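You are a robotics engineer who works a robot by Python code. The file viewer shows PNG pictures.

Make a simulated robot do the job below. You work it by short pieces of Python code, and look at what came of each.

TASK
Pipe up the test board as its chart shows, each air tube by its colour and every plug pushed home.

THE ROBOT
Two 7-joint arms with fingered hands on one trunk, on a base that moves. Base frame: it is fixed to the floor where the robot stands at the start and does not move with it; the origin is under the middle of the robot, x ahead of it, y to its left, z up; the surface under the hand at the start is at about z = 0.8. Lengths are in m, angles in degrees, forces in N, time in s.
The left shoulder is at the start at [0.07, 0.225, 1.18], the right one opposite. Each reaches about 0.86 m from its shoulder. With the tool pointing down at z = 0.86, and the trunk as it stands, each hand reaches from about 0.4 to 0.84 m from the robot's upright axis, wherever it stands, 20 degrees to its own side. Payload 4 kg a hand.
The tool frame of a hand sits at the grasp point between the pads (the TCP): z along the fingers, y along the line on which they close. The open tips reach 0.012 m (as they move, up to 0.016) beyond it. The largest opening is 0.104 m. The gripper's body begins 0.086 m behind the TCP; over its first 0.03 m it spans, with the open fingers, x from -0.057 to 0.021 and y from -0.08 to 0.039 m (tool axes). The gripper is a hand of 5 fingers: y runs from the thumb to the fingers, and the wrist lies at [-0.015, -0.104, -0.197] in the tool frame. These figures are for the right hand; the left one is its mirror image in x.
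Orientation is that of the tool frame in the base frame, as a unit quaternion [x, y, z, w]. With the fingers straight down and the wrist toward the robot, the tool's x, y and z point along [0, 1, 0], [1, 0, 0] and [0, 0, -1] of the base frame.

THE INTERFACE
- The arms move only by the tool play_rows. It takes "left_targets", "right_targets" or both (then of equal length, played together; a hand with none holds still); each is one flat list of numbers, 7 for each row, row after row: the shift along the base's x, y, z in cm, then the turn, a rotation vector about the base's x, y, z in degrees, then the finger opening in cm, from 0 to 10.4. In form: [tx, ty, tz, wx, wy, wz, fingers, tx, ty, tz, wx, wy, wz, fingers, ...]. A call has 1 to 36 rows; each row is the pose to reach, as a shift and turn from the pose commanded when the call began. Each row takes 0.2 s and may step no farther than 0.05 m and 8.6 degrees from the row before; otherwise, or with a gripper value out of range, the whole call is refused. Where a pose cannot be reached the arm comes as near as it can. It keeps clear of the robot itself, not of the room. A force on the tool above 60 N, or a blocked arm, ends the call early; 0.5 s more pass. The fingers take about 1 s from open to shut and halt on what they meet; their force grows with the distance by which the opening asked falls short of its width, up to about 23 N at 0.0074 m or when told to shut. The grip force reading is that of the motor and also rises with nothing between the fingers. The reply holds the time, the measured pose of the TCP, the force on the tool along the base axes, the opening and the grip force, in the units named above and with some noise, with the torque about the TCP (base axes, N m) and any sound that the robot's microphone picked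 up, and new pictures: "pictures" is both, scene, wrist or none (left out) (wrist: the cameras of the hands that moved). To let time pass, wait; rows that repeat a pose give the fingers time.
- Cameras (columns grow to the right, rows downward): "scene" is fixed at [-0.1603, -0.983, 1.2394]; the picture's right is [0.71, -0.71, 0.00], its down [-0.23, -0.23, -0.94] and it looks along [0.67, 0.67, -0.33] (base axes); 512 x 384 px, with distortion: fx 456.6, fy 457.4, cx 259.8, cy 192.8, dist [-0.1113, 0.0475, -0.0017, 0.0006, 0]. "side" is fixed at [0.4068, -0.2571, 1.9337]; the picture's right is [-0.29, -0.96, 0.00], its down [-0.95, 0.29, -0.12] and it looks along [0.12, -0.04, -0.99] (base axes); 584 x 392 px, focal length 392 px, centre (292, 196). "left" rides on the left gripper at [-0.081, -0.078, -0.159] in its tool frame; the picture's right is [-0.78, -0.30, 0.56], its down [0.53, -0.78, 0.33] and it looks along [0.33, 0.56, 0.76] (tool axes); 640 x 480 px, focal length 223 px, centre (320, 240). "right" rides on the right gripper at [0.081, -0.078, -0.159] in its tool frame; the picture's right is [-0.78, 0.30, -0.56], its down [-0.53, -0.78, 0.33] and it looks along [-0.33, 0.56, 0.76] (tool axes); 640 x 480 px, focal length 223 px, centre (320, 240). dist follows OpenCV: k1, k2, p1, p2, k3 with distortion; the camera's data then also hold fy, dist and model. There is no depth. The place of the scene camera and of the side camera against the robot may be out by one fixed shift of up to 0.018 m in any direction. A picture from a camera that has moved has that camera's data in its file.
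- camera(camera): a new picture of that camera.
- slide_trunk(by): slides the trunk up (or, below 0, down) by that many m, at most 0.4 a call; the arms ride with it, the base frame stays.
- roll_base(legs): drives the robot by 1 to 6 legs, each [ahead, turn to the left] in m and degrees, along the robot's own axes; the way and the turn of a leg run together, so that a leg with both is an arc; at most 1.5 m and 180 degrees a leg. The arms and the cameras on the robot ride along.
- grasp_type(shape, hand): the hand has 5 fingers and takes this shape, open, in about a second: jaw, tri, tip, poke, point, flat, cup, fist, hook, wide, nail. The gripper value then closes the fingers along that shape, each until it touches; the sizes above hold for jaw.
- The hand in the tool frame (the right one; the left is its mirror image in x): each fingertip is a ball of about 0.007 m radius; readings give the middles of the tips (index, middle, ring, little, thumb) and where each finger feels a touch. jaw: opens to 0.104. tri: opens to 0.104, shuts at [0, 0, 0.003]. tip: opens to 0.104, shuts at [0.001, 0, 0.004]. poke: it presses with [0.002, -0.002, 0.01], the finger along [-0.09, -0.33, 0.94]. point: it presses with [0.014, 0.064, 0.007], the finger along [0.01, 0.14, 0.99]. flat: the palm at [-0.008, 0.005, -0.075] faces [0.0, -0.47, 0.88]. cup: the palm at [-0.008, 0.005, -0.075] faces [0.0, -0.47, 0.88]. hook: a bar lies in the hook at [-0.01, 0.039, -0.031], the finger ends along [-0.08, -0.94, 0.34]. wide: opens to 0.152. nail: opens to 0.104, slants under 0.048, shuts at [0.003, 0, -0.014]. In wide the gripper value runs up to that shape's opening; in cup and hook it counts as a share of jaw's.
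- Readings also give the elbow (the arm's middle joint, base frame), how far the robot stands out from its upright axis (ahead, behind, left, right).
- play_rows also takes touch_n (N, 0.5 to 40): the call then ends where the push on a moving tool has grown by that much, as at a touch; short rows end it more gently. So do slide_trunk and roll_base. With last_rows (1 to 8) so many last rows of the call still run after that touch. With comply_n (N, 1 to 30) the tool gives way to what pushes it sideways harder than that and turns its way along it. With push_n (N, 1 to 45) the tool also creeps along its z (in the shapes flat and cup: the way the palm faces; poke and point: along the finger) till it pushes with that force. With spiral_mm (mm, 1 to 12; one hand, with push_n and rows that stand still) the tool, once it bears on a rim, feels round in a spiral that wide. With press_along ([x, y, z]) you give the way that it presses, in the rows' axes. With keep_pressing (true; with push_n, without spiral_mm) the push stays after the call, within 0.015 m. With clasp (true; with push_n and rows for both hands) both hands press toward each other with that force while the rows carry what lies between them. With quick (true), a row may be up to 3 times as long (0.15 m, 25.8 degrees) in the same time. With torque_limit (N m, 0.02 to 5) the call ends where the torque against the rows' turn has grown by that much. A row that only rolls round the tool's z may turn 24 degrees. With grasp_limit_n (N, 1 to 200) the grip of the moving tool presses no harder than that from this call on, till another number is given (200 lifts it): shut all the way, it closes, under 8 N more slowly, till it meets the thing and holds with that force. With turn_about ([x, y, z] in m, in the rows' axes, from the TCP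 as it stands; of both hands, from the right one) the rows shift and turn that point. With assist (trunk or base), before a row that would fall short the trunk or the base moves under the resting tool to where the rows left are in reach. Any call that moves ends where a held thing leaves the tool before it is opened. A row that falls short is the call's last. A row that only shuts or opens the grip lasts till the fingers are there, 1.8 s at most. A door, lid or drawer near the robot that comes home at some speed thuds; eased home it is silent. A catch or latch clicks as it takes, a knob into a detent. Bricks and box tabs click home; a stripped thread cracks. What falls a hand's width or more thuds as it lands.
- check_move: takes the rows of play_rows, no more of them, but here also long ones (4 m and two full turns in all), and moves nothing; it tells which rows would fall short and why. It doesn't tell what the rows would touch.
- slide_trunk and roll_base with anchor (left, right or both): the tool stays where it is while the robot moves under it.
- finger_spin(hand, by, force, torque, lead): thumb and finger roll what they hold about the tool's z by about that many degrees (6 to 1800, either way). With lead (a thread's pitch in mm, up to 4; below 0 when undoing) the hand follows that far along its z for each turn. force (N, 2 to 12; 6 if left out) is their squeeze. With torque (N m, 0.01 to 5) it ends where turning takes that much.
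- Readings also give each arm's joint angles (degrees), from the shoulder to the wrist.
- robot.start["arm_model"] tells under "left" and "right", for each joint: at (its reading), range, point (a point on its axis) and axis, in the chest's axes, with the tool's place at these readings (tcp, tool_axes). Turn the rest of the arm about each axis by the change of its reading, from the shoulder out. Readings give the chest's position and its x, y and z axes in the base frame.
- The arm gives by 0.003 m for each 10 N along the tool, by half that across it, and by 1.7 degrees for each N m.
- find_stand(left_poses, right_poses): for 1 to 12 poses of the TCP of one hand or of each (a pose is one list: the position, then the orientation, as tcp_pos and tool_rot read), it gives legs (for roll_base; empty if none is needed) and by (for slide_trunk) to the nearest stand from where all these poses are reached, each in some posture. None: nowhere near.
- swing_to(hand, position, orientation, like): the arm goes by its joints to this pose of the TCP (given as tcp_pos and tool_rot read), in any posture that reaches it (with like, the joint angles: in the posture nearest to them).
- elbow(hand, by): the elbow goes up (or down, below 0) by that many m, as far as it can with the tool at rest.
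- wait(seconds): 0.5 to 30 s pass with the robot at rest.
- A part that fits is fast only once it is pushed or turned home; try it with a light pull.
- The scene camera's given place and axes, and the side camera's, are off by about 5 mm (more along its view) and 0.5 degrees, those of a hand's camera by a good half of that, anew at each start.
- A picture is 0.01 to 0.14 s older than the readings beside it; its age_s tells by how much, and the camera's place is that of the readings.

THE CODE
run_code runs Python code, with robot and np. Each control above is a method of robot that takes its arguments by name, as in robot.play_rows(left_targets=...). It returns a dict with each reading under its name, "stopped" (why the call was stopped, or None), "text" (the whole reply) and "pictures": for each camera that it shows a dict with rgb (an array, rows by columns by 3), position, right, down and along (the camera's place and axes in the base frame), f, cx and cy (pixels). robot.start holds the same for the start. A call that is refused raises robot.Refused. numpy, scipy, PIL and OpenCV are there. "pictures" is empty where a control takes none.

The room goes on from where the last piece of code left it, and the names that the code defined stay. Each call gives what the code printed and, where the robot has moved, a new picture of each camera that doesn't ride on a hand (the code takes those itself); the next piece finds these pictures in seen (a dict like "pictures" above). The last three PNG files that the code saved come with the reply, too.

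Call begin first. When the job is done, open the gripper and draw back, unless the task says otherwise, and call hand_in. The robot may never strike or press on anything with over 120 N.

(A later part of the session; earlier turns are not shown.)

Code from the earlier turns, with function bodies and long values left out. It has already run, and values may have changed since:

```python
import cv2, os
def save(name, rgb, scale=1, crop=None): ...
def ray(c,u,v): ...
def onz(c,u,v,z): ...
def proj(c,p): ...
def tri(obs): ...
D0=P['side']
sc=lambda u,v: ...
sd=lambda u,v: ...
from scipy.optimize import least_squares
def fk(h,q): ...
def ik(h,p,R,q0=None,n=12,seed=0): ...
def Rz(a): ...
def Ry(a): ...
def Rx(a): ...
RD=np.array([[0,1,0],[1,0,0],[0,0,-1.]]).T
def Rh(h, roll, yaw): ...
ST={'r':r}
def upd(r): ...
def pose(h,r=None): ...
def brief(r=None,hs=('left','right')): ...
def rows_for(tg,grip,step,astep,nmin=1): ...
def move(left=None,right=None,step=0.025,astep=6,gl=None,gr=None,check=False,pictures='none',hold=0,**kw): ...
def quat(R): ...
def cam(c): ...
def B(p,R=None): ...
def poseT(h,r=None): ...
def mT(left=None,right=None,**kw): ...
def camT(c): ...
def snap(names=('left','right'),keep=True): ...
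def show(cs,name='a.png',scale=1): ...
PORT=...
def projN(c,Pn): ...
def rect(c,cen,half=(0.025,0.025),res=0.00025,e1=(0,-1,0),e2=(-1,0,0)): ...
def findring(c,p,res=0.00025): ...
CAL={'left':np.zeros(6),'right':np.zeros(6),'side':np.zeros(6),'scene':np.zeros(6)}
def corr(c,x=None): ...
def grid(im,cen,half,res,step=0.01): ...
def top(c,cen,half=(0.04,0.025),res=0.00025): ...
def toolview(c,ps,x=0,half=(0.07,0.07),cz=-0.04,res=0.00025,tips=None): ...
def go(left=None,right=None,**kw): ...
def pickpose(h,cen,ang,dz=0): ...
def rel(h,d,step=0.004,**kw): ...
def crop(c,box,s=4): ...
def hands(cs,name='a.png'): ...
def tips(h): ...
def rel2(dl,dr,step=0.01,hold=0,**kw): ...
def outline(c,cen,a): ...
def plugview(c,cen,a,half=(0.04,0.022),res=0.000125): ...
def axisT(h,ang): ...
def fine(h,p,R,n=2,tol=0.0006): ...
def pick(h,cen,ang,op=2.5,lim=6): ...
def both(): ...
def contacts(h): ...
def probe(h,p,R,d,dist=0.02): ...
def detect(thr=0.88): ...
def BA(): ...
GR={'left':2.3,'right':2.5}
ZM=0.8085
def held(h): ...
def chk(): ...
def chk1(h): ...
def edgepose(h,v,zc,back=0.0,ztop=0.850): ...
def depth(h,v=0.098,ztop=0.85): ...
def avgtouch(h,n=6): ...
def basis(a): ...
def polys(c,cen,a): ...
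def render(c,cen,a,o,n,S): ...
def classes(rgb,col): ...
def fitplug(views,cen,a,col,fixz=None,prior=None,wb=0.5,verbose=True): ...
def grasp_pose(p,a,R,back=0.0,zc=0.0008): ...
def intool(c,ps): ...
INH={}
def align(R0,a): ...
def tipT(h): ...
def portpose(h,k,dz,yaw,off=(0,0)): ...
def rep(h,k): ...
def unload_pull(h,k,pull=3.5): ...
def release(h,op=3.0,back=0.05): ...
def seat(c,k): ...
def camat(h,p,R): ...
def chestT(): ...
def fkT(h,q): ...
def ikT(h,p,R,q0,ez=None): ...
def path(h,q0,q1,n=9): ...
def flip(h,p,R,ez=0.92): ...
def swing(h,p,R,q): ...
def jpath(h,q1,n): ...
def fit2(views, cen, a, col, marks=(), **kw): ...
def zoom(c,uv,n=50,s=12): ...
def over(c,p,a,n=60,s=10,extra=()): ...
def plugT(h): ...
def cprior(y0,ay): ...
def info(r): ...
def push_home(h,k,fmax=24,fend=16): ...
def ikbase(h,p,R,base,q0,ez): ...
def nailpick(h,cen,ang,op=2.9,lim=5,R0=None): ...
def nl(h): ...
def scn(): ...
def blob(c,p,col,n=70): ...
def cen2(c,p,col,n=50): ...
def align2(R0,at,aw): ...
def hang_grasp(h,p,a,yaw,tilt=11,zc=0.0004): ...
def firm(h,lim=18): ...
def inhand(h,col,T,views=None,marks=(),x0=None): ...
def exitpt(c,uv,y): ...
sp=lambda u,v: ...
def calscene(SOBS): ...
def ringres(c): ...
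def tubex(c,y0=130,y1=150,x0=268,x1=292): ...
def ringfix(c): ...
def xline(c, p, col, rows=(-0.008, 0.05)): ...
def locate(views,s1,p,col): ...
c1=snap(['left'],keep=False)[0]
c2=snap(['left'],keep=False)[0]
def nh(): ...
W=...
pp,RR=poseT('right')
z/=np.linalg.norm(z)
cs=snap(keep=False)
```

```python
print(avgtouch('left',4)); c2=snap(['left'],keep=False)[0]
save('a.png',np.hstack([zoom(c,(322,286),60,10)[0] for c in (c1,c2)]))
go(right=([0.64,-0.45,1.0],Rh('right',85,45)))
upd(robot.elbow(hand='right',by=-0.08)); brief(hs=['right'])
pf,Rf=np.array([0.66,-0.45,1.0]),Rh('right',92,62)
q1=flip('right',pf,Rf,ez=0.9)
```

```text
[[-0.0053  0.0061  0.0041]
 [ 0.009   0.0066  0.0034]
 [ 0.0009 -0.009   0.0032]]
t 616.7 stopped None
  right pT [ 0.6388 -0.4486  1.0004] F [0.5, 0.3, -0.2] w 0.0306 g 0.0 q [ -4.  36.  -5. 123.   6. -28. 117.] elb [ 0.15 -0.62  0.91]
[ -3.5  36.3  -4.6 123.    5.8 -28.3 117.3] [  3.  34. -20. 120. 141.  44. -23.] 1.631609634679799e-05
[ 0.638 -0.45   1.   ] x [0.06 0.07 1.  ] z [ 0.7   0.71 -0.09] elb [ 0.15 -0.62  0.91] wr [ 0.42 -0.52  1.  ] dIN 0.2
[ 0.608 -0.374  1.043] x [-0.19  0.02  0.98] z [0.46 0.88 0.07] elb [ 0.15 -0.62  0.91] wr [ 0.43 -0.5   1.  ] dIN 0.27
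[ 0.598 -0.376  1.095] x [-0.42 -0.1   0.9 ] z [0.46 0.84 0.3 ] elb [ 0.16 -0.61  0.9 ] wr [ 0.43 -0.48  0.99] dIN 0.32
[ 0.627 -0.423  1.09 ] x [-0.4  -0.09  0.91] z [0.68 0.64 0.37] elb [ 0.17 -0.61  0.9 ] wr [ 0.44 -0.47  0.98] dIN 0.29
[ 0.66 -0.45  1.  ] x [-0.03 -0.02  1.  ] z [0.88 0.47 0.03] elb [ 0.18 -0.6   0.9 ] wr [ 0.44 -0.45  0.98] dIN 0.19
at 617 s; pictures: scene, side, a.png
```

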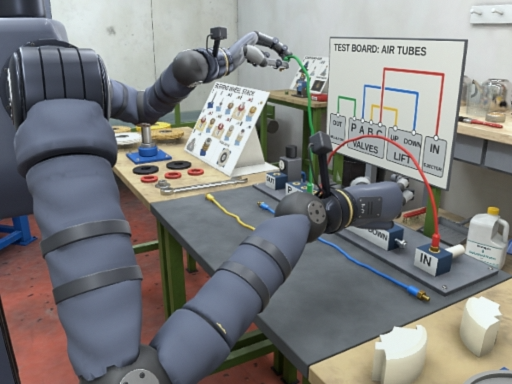

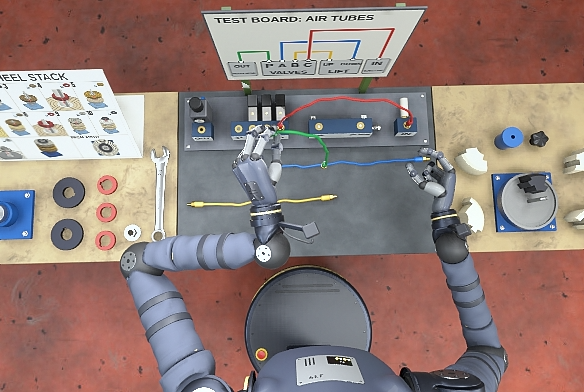

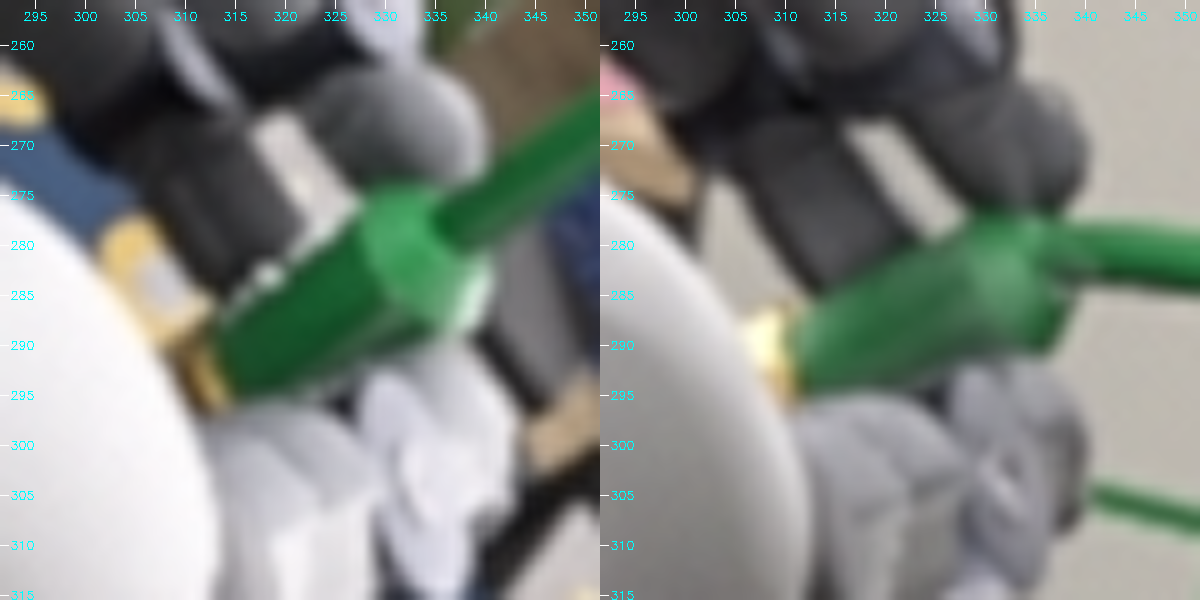

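```python
rel('left',[0,0,0],grasp_limit_n=12)
go(left=([0.63,-0.17,1.115],Rx(-25)@Ry(-60)@RD),right=([0.62,-0.43,0.94],Rh('right',78,42)),step=0.01,astep=3,hold=3); chk1('left'); both()
cs=snap(keep=False); show(cs); save('b.png',zoom(cs[0],(322,286),60,10)[0])
```

```text
t 623.1 stopped None
  left pT [ 0.6287 -0.1718  1.1184] F [-0.12, 0.15, -0.46] w 0.0049 g 8.2 q [ 55.  23. -69. 128. 148.  95. -88.] elb [0.41 0.13 1.  ]
  right pT [ 0.6226 -0.4315  0.9386] F [-0.19, 0.14, 0.08] w 0.0306 g 0.1 q [ -8.  37.  -8. 121.   4. -26. 114.] elb [ 0.13 -0.62  0.91]
   left tips [[-0.0085, 0.0088, 0.0044], [0.0093, 0.0096, 0.004], [0.0014, -0.0139, 0.0036]] touch [[-0.0055, 0.0066, 0.0034], [0.0092, 0.0065, 0.0041], None, None, [0.0011, -0.0081, 0.0042]]
   right tips [[0.009, 0.023, 0.0034], [-0.0089, 0.0235, 0.0039], [0.0007, -0.0239, 0.0037]] touch None
at 623 s; pictures: scene, side, a.png, b.png
```

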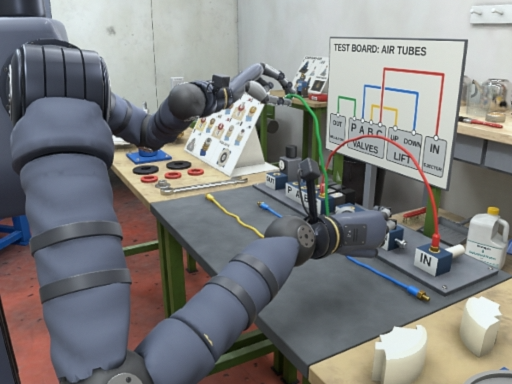

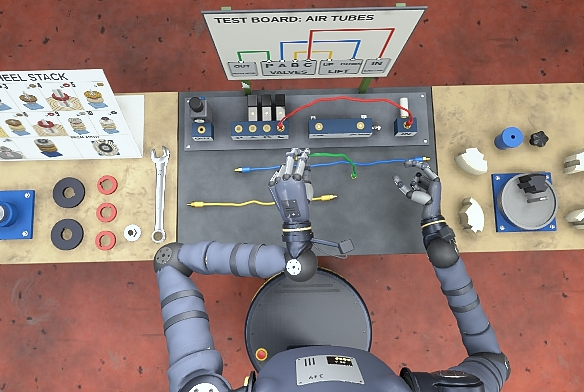

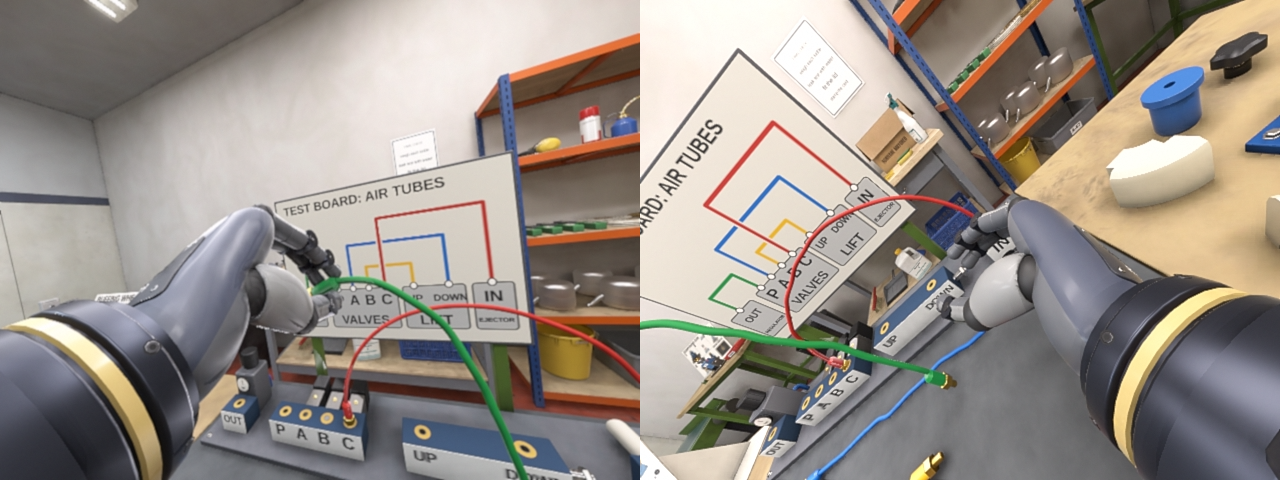

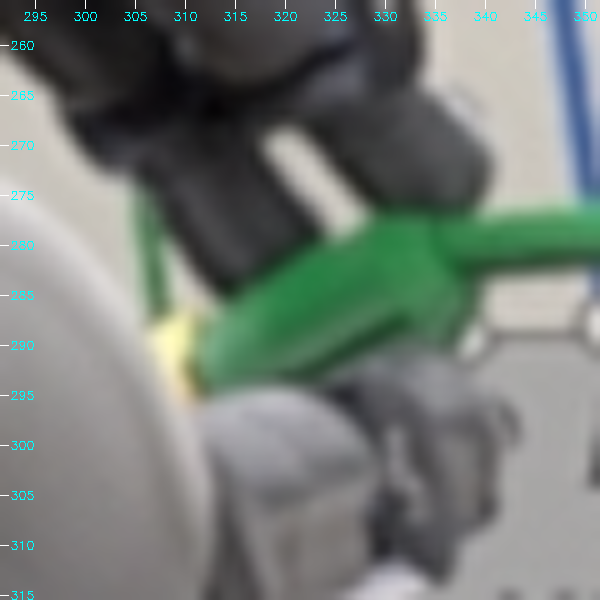

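```python
def sd_():
    c=camT(cam('side')); c['name']='side'; return c
D0T=camT(D0); D0T['name']='side'
dp=lambda u,v:(160+(u+.5)/4-.5,(v+.5)/4-.5)
DOBS=[(PORT[k],dp(*uv)) for k,uv in dict(OUT=(166,518),P=(314,515),A=(370,514),B=(427,513),C=(483,511),UP=(635,506),DOWN=(801,502),IN=(988,499)).items()]
DOBS+=[(np.array([0.4872,0.066,ZM]),dp(240,927)),(np.array([0.5885,-0.4285,ZM]),(160+920.5/4-.5,80+443.5/4-.5))]
f=lambda x: np.r_[np.ravel([(proj(corr(D0T,x),P_)-uv)/0.3 for P_,uv in DOBS]),x[:3]/0.012,x[3:]/0.009]
s=least_squares(f,np.zeros(6),x_scale=0.001); CAL['side']=s.x; print(s.x,np.round(s.fun[:-6]*0.3,1))
print(tri([(corr(cs[1]),296,378),(corr(D0T),354,176)]))
r=rel('left',[0,0,-0.035],step=0.005,hold=6); chk1('left'); tips('left')
ims=[]
for i in range(3):
    upd(robot.wait(seconds=0.5)); ims.append(crop(snap(['right'],keep=False)[0],(160,300,360,460),2.5))
save('a.png',np.hstack(ims))
```

```text
[-0.0012  0.0068 -0.0017 -0.0069  0.0001  0.0021] [ 0.1  0.3  0.1  0.1  0.2  0.  -0.  -0.1  0.   0.1  0.1 -0.   0.1 -0.1  0.1 -0.1 -0.5 -0.  -0.3 -0.2]
(array([ 0.625 , -0.3202,  0.8496]), [array([ 0.2, -2.4]), array([-0.5,  0.7])])
   left tips [[-0.0085, 0.0088, 0.0044], [0.0093, 0.0096, 0.004], [0.0, -0.0145, 0.0036]] touch [[-0.0051, 0.0071, 0.0048], [0.0095, 0.006, 0.0035], None, None, [-0.0003, -0.008, 0.0039]]
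at 631 s; pictures: scene, side, a.png
```

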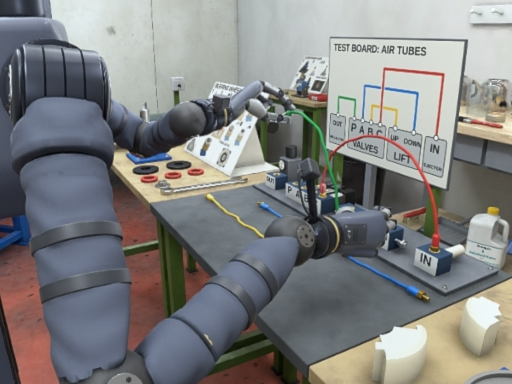

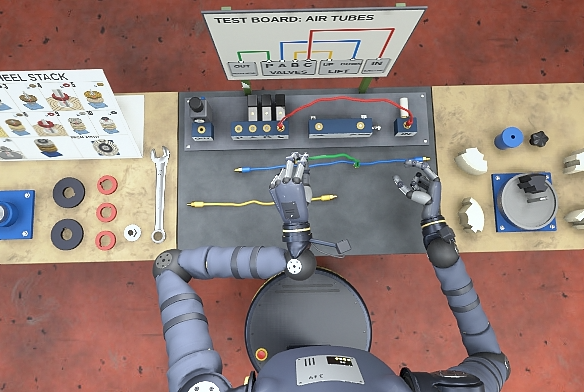

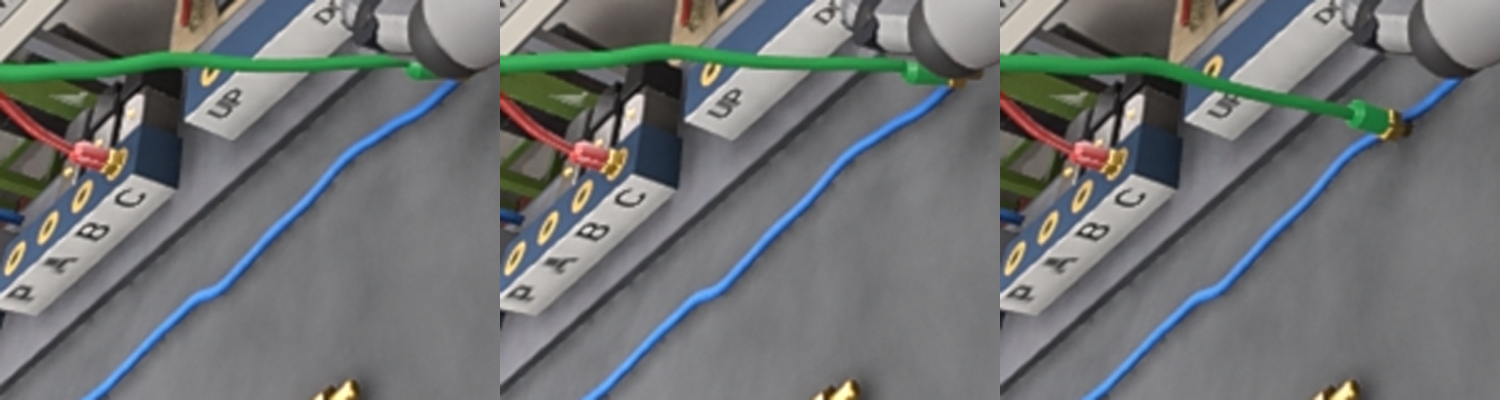

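```python
r=rel('left',[-0.015,0.01,-0.032],step=0.005,hold=4); chk1('left'); tips('left'); brief(hs=['left'])
ims=[]
for i in range(3):
    upd(robot.wait(seconds=0.5)); ims.append(crop(snap(['right'],keep=False)[0],(160,300,360,460),2.5))
save('a.png',np.hstack(ims))
```

```text
left tips [[-0.0085, 0.0088, 0.0044], [0.0093, 0.0096, 0.004], [0.0, -0.0145, 0.0036]] touch [[-0.0052, 0.0067, 0.0045], [0.0089, 0.0064, 0.0036], None, None, [0.0009, -0.0078, 0.0043]]
t 633.7 stopped None
  left pT [ 0.6157 -0.1611  1.0494] F [-0.04, 0.05, -0.08] w 0.0048 g 7.8 q [ 47.  28. -75. 128. 138.  92. -81.] elb [0.38 0.16 0.98]
at 635 s; pictures: scene, side, a.png
```

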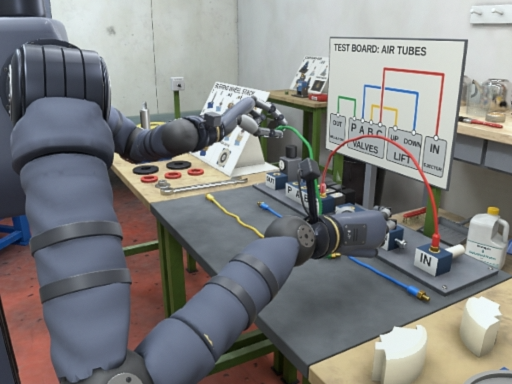

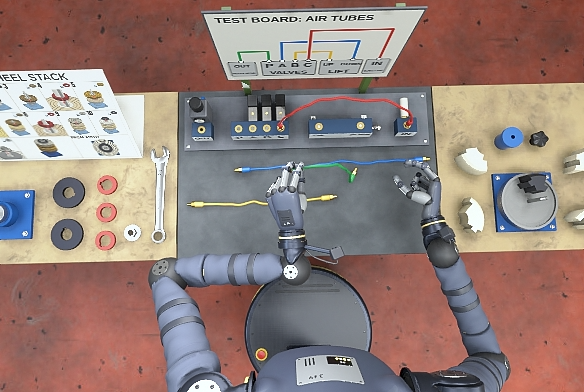

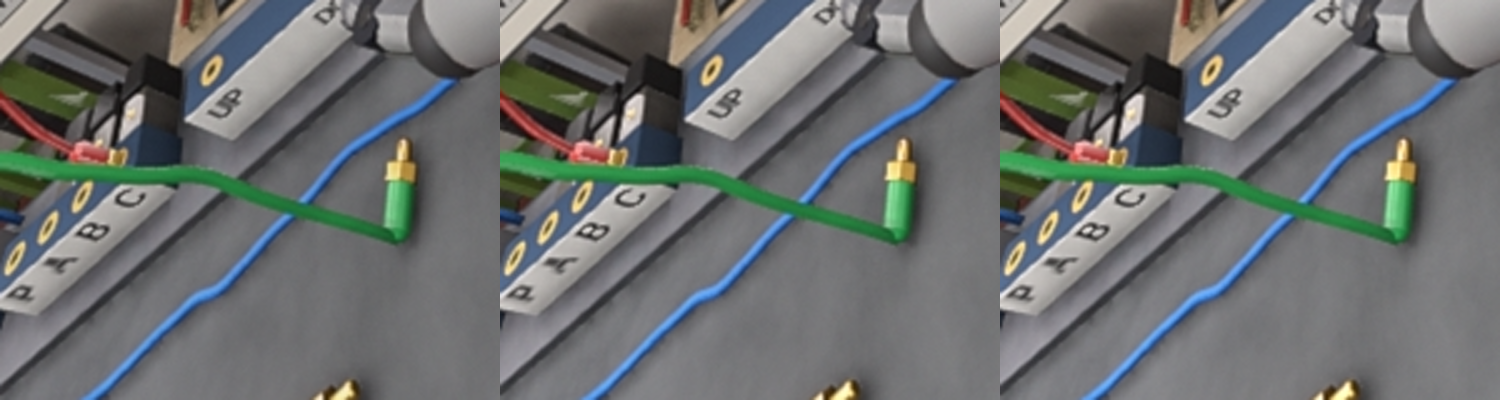

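```python
go(right=([0.64,-0.47,1.0],Rh('right',85,45)))
pf,Rf=np.array([0.66,-0.47,1.0]),Rh('right',92,62)
q1=flip('right',pf,Rf,ez=0.9)
try: swing('right',pf,Rf,q1)
except robot.Refused as e: print(e)
tips('left')
```

```text
[ -4.9  38.6  -1.9 122.    9.3 -26.2 116.2] [  1.  33. -15. 120. 144.  40. -25.] 1.6104041618821992e-05
[ 0.638 -0.47   1.003] x [0.06 0.07 1.  ] z [ 0.71  0.7  -0.09] elb [ 0.14 -0.63  0.92] wr [ 0.42 -0.53  1.01] dIN 0.2
[ 0.612 -0.401  1.042] x [-0.18  0.02  0.98] z [0.5  0.87 0.07] elb [ 0.15 -0.62  0.91] wr [ 0.43 -0.52  1.  ] dIN 0.26
[ 0.605 -0.404  1.089] x [-0.39 -0.08  0.92] z [0.5  0.82 0.28] elb [ 0.15 -0.62  0.91] wr [ 0.43 -0.5   0.99] dIN 0.3
[ 0.631 -0.447  1.084] x [-0.38 -0.07  0.92] z [0.71 0.62 0.34] elb [ 0.16 -0.61  0.9 ] wr [ 0.43 -0.49  0.98] dIN 0.27
[ 0.66 -0.47  1.  ] x [-0.03 -0.02  1.  ] z [0.88 0.47 0.03] elb [ 0.17 -0.6   0.9 ] wr [ 0.44 -0.47  0.98] dIN 0.19
t 639.8 stopped None
  right pT [ 0.6615 -0.47    0.9992] F [-0.6, 0.2, 0.0] w 0.0301 g 0.0 q [ 17.  54. -42. 120. 139.  56.   2.] elb [ 0.22 -0.69  0.99]
   right tips [[0.009, 0.023, 0.0034], [-0.0089, 0.0235, 0.0039], [0.0007, -0.0239, 0.0037]] touch None
   left tips [[-0.0085, 0.0088, 0.0044], [0.0093, 0.0096, 0.004], [0.0, -0.0145, 0.0036]] touch [[-0.0052, 0.0069, 0.0038], [0.0085, 0.0064, 0.0043], None, None, [0.0, -0.0075, 0.0037]]
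at 640 s; pictures: scene, side
```

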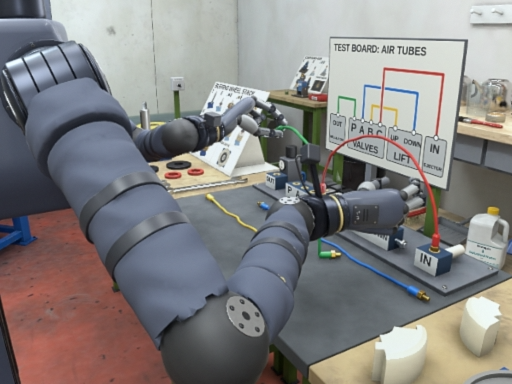

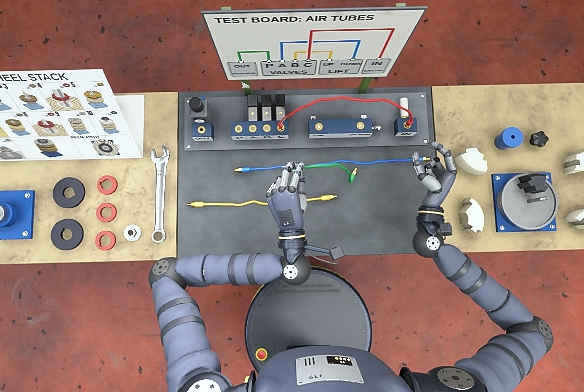

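```python
go(right=([0.63,-0.46,0.93],Rh('right',80,52)))
pL,RL=poseT('left')
go(left=([0.635,-0.205,1.075],RL),step=0.004); chk1('left')
go(left=([0.64,-0.215,1.125],RL),step=0.002); chk1('left')
go(left=([0.64,-0.215,1.195],RL),step=0.004,hold=2); chk1('left'); both()
ims=[]
for i in range(4):
    upd(robot.wait(seconds=0.5)); ims.append(crop(snap(['right'],keep=False)[0],(100,260,300,460),2))
save('a.png',np.hstack(ims))
```

```text
t 654.0 stopped None
  left pT [ 0.6403 -0.2155  1.1954] F [0.36, -0.14, -0.53] w 0.0048 g 8.5 q [  60.   10.  -60.  122.  152.   97. -101.] elb [0.44 0.06 1.02]
  right pT [ 0.6301 -0.4602  0.9298] F [-0.45, 0.38, -0.22] w 0.0301 g 0.0 q [ 14.  63. -47. 120. 142.  46.   1.] elb [ 0.2  -0.71  1.02]
   left tips [[-0.0085, 0.0088, 0.0044], [0.0093, 0.0096, 0.004], [0.0, -0.0145, 0.0036]] touch [[-0.0054, 0.0078, 0.0036], [0.0089, 0.0062, 0.0038], None, None, [-0.0001, -0.0087, 0.0047]]
   right tips [[0.009, 0.023, 0.0034], [-0.0089, 0.0235, 0.0039], [0.0007, -0.0239, 0.0037]] touch None
at 657 s; pictures: scene, side, a.png
```

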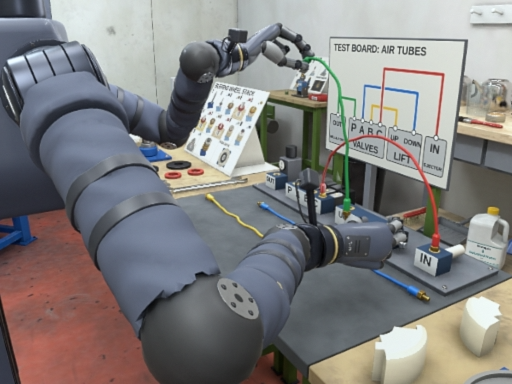

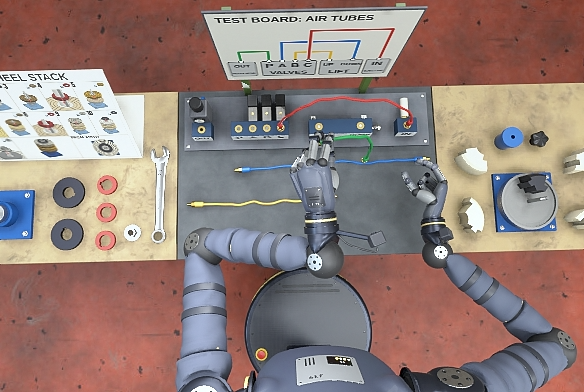

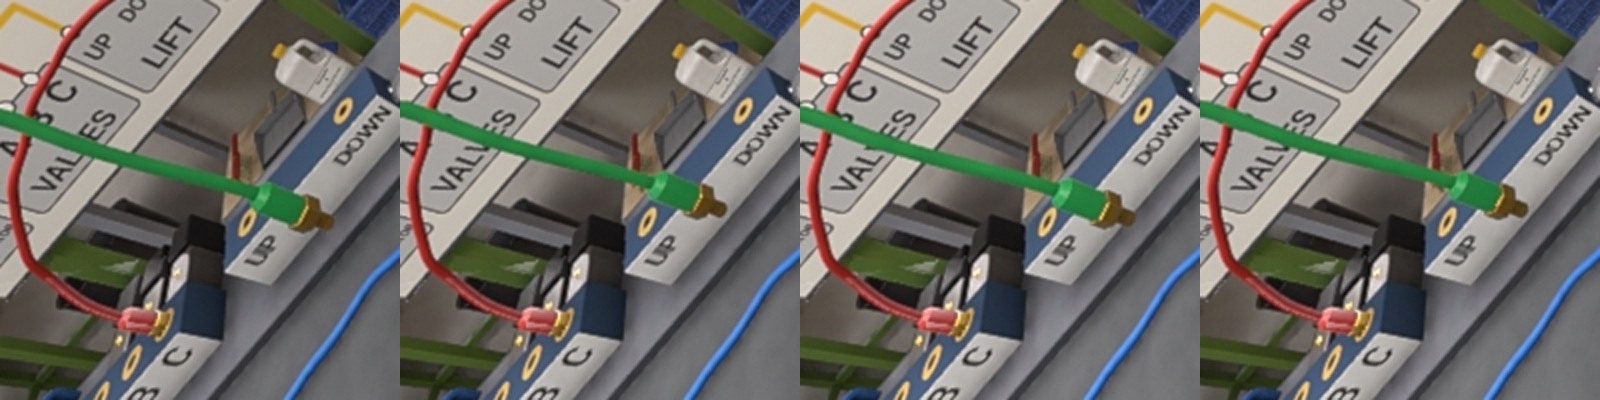

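```python
def gcen(c,box,col='green'):
    m,b=classes(np.array(c['rgb'])[box[1]:box[3],box[0]:box[2]],col)
    d=cv2.distanceTransform((m>0.5).astype(np.uint8),cv2.DIST_L2,5); w=np.clip(d-d.max()*0.6,0,None); yy,xx=np.mgrid[:d.shape[0],:d.shape[1]]; return np.array(box[:2])+[(w*xx).sum()/w.sum(),(w*yy).sum()/w.sum()]
def swingamp(h,box,col='green',n=6):
    X=[]
    for i in range(n):
        upd(robot.wait(seconds=0.5 if i%2 else 0.7)); X.append(gcen(snap([h],keep=False)[0],box,col))
    X=np.array(X); print(ST['r']['t'],X.mean(0),np.ptp(X,axis=0))
for j in range(2):
    swingamp('right',(215,335,275,390)); upd(robot.wait(seconds=10))
swingamp('right',(215,335,275,390)); tips('left')
```

```text
663.5 [236.7539 356.8077] [0.5546 4.1592]
677.3 [237.0027 357.125 ] [0.1002 0.0638]
690.9 [236.9861 357.0825] [0.2214 0.1202]
   left tips [[-0.0085, 0.0088, 0.0044], [0.0093, 0.0096, 0.004], [0.0, -0.0145, 0.0036]] touch [[-0.0048, 0.0068, 0.0042], [0.0085, 0.0058, 0.0039], None, None, [0.0006, -0.008, 0.004]]
at 691 s; pictures: scene, side
```

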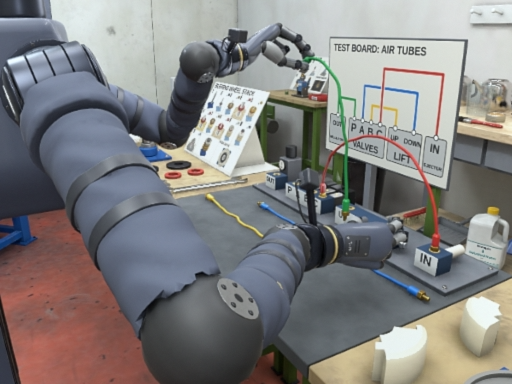

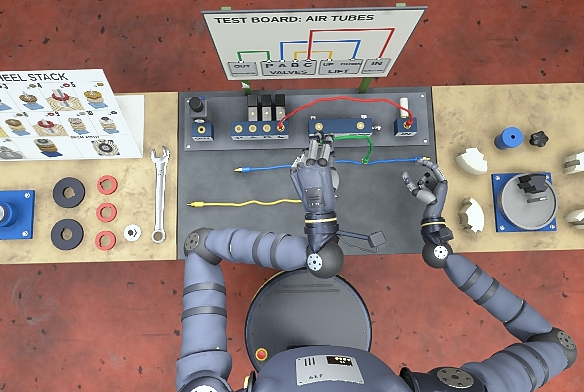

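```python
v1=snap(['right'],keep=False)[0]; s1=scn(); d1=sd_()
p0,e=tri([(corr(v1),239,359),(corr(s1),346,205),(corr(d1),365,160)]); print(p0,e)
go(right=(p0+[-0.06,-0.05,-0.01],Rh('right',80,70)),step=0.012,astep=3,hold=4); brief(hs=['right']); v2=snap(['right'],keep=False)[0]
def locate(views,p,col,s1=None,d1=None):
    V=[ringfix(v) for v in views]; W=V+[x for x in (s1,) if x is not None]
    pr=lambda p_,b: 2*(b[0]**2+b[1]**2)/0.05**2
    p,a,_=fitplug(W,p,[0,0,-1],col,wb=0.8,prior=pr); p=p+a*0.0007; print('plug',p,a)
    T=[over(v,p,a,n=80,s=6) for v in V]+[over(x,p,a,n=40,s=12) for x in (s1,d1) if x is not None]
    if len(T)%2: T.append(T[0]*0)
    return p,a,np.vstack([np.hstack(T[i:i+2]) for i in range(0,len(T),2)])
p,a,im=locate([v1,v2],p0,'green',s1,d1); save('a.png',im,1.2)
```

```text
[ 0.6582 -0.3417  0.9174] [array([-0.6, -2.1]), array([-1. ,  0.7]), array([ 0. , -0.1])]
t 693.2 stopped None
  right pT [ 0.5973 -0.3926  0.9079] F [-0.3, 0.25, 0.15] w 0.0301 g 0.1 q [ 11.  39. -53. 122. 131.  77. -13.] elb [ 0.21 -0.62  0.92]
plug [ 0.6581 -0.3414  0.9184] [-0.0186 -0.0072 -0.9998]
at 693 s; pictures: scene, side, a.png
```

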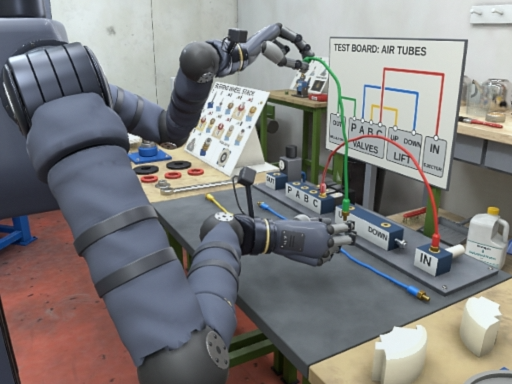

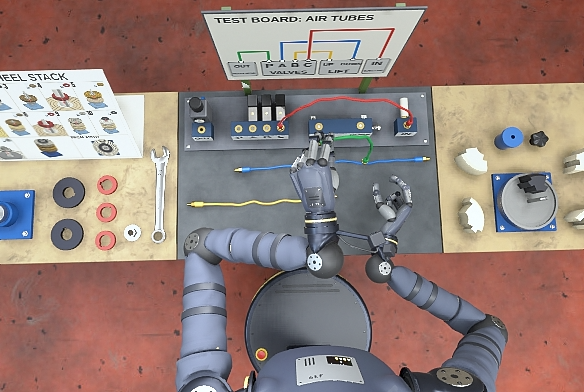

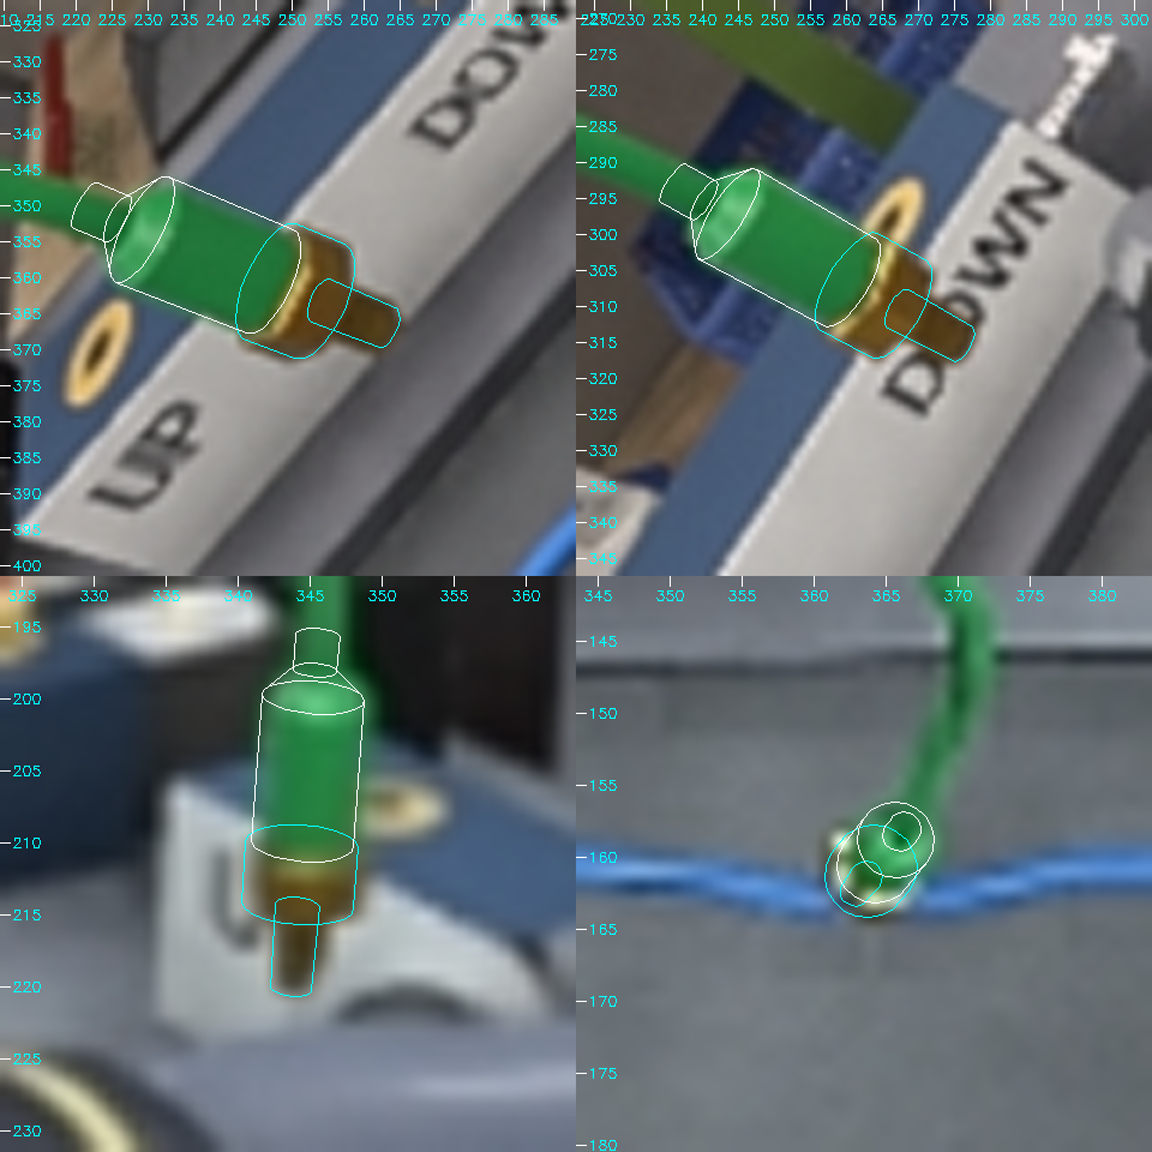

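```python
def hang_grasp(h,p,a,yaw,tilt=11,zc=0.0,ds=0.002):
    s=1 if h=='left' else -1; at=np.array([s*np.cos(np.radians(tilt)),0,np.sin(np.radians(tilt))])
    R=align2(Rh(h,90-tilt,yaw),at,a); g=np.array(p)+a*ds; want=np.array([0,-0.001,zc]); P_=g-R@want
    GR[h]=3.2
    go(**{h:(P_-R[:,2]*0.04,R)},step=0.012,astep=3); go(**{h:(P_,R)},step=0.005,hold=2)
    for i in range(7):
        pp,RR=poseT(h); e=RR.T@(g-pp)-want
        if abs(e[0])<0.0008 and abs(e[1])<0.002 and abs(e[2])<0.0008: break
        mT(**{h:(pp+(P_-pp)*(1 if i<2 else 0.7),R)},hold=2)
    pp,RR=poseT(h); INH[h]=(RR.T@(np.array(p)-pp),RR.T@a); print(i,INH[h])
    c0=snap([h],keep=False)[0]; return np.hstack([over(c0,np.array(p),a),over(sd_(),np.array(p),a,n=40,s=15)])
im=hang_grasp('right',p,a,65); save('a.png',im)
```

```text
0 (array([ 0.0013, -0.0025, -0.001 ]), array([-0.9817,  0.0026,  0.1905]))
at 697 s; pictures: scene, side, a.png
```

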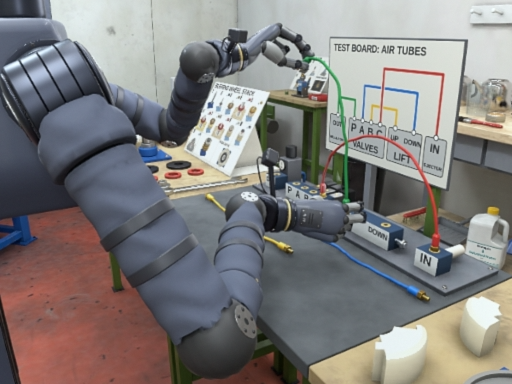

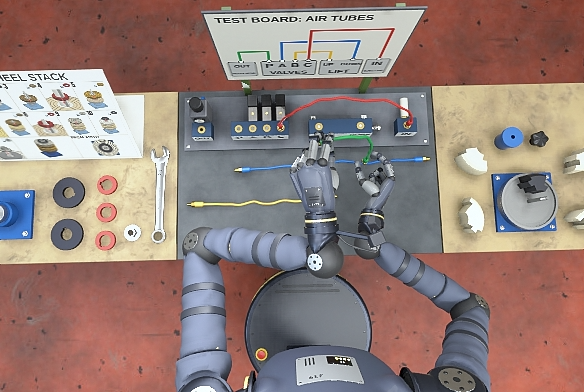

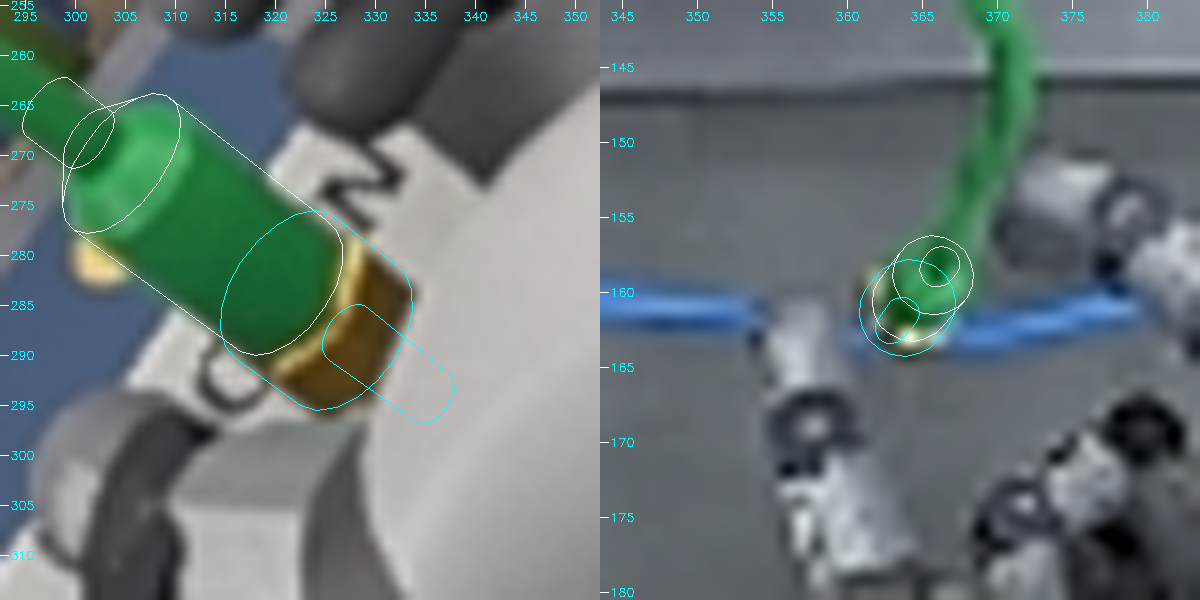

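```python
TR=firm('right'); c1=snap(['right'],keep=False)[0]
save('a.png',np.hstack([over(c1,*plugT('right')),over(sd_(),*plugT('right'),n=40,s=15)]))
```

```text
right tips [[0.0083, 0.012, 0.0039], [-0.008, 0.0128, 0.0043], [0.0006, -0.0119, 0.0025]] touch [[0.0079, 0.009, -0.001], [-0.0075, 0.0072, 0.0042], None, None, [-0.0002, -0.0071, 0.0019]]
t 701.0 stopped None
  right pT [ 0.6597 -0.3437  0.9169] F [0.02, 0.39, -0.23] w 0.0001 g 18.2 q [ 21.  31. -54. 114. 139.  72. -20.] elb [ 0.26 -0.58  0.91]
   right tips [[0.0098, 0.0061, 0.0035], [-0.0106, 0.0032, 0.0027], [0.0012, -0.0003, 0.0011]] touch [[0.0099, 0.0108, -0.0176], [-0.0109, 0.0138, -0.011], None, None, [0.0035, -0.0034, -0.0192]]
[[ 0.0088  0.0122 -0.0183]
 [-0.0107  0.0132 -0.011 ]
 [ 0.002  -0.0029 -0.0183]]
at 703 s; pictures: scene, side, a.png
```

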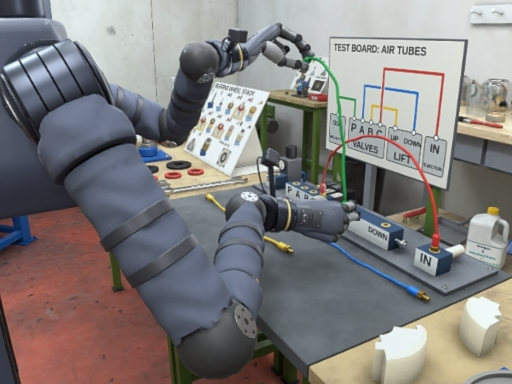

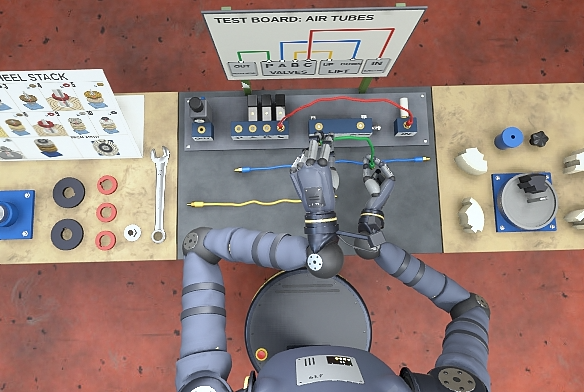

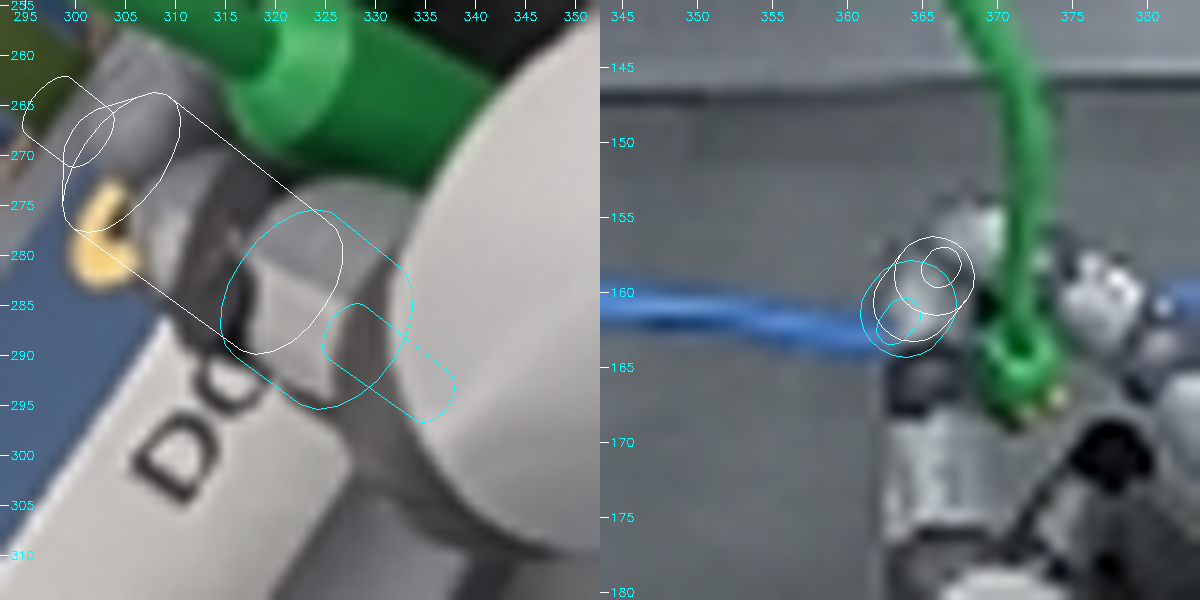

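```python
h='right'; pp,RR=poseT(h)
rel(h,[0,0,0],grasp_limit_n=5); rel(h,RR@[0,-0.006,0.018],step=0.004,hold=1)
rel(h,[0,0,0],g=3.4,hold=2); rel(h,RR@[0,0.006,-0.018],step=0.003); rel(h,RR@[0,0,-0.03],step=0.006)
go(right=(p+[-0.06,-0.05,-0.01],Rh('right',80,70)),step=0.01,astep=3)
upd(robot.wait(seconds=12)); swingamp('right',(225,275,285,330),n=4); tips('left')
v2=snap(['right'],keep=False)[0]; s1=scn(); d1=sd_()
p,a,im=locate([v2],p,'green',s1,d1); save('a.png',im,1.2)
```

```text
726.5 [250.8723 286.8249] [0.1875 0.1295]
   left tips [[-0.0085, 0.0088, 0.0044], [0.0093, 0.0096, 0.004], [0.0006, -0.0125, 0.0045]] touch [[-0.0048, 0.0068, 0.0034], [0.0086, 0.0056, 0.0039], None, None, [0.0001, -0.008, 0.0043]]
plug [ 0.6664 -0.3526  0.9248] [ 0.023  -0.0697 -0.9973]
at 726 s; pictures: scene, side, a.png
```

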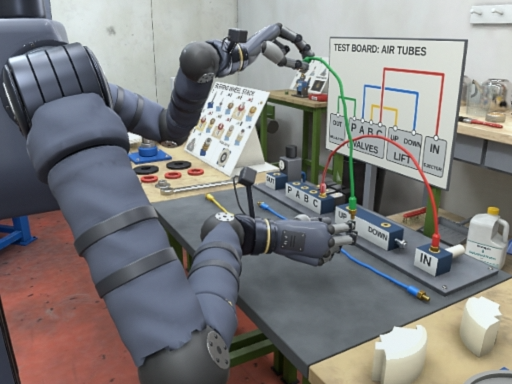

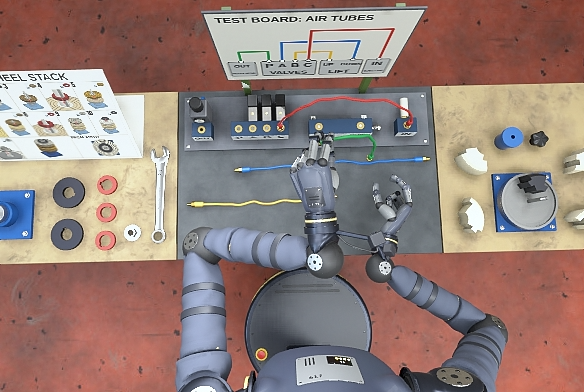

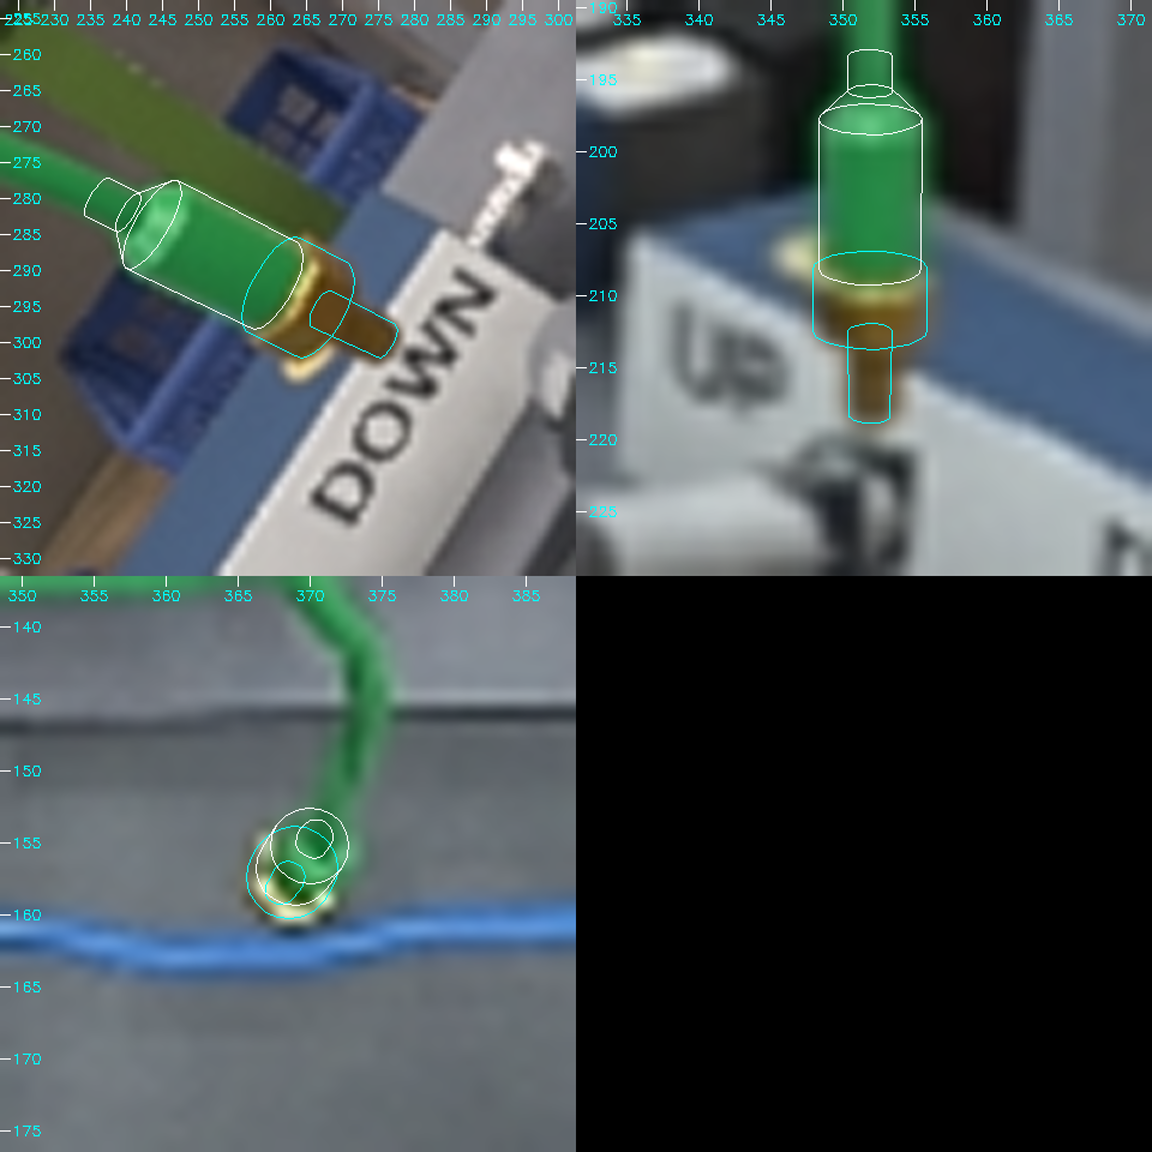

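```python
p=p+[-0.0006,0,0]
im=hang_grasp('right',p,a,65,tilt=8,zc=0.0018); save('a.png',im)
rel(h,[0,0,0],hold=2,g=0.0,grasp_limit_n=5); tips(h); print(avgtouch(h,4))
save('b.png',np.hstack([over(snap(['right'],keep=False)[0],*plugT('right')),over(sd_(),*plugT('right'),n=40,s=15)]))
```

```text
2 (array([ 0.0022, -0.0013,  0.0012]), array([-0.9913,  0.0057,  0.1319]))
   right tips [[0.0078, 0.0108, 0.0039], [-0.0091, 0.0112, 0.0038], [0.0006, -0.0162, 0.0031]] touch [[0.0081, 0.0051, 0.0039], [-0.0086, 0.0058, 0.0036], None, None, [0.0004, -0.0105, 0.0028]]
[[ 0.0078  0.0049  0.0028]
 [-0.0092  0.0049  0.0032]
 [-0.0001 -0.0097  0.0032]]
at 735 s; pictures: scene, side, a.png, b.png
```

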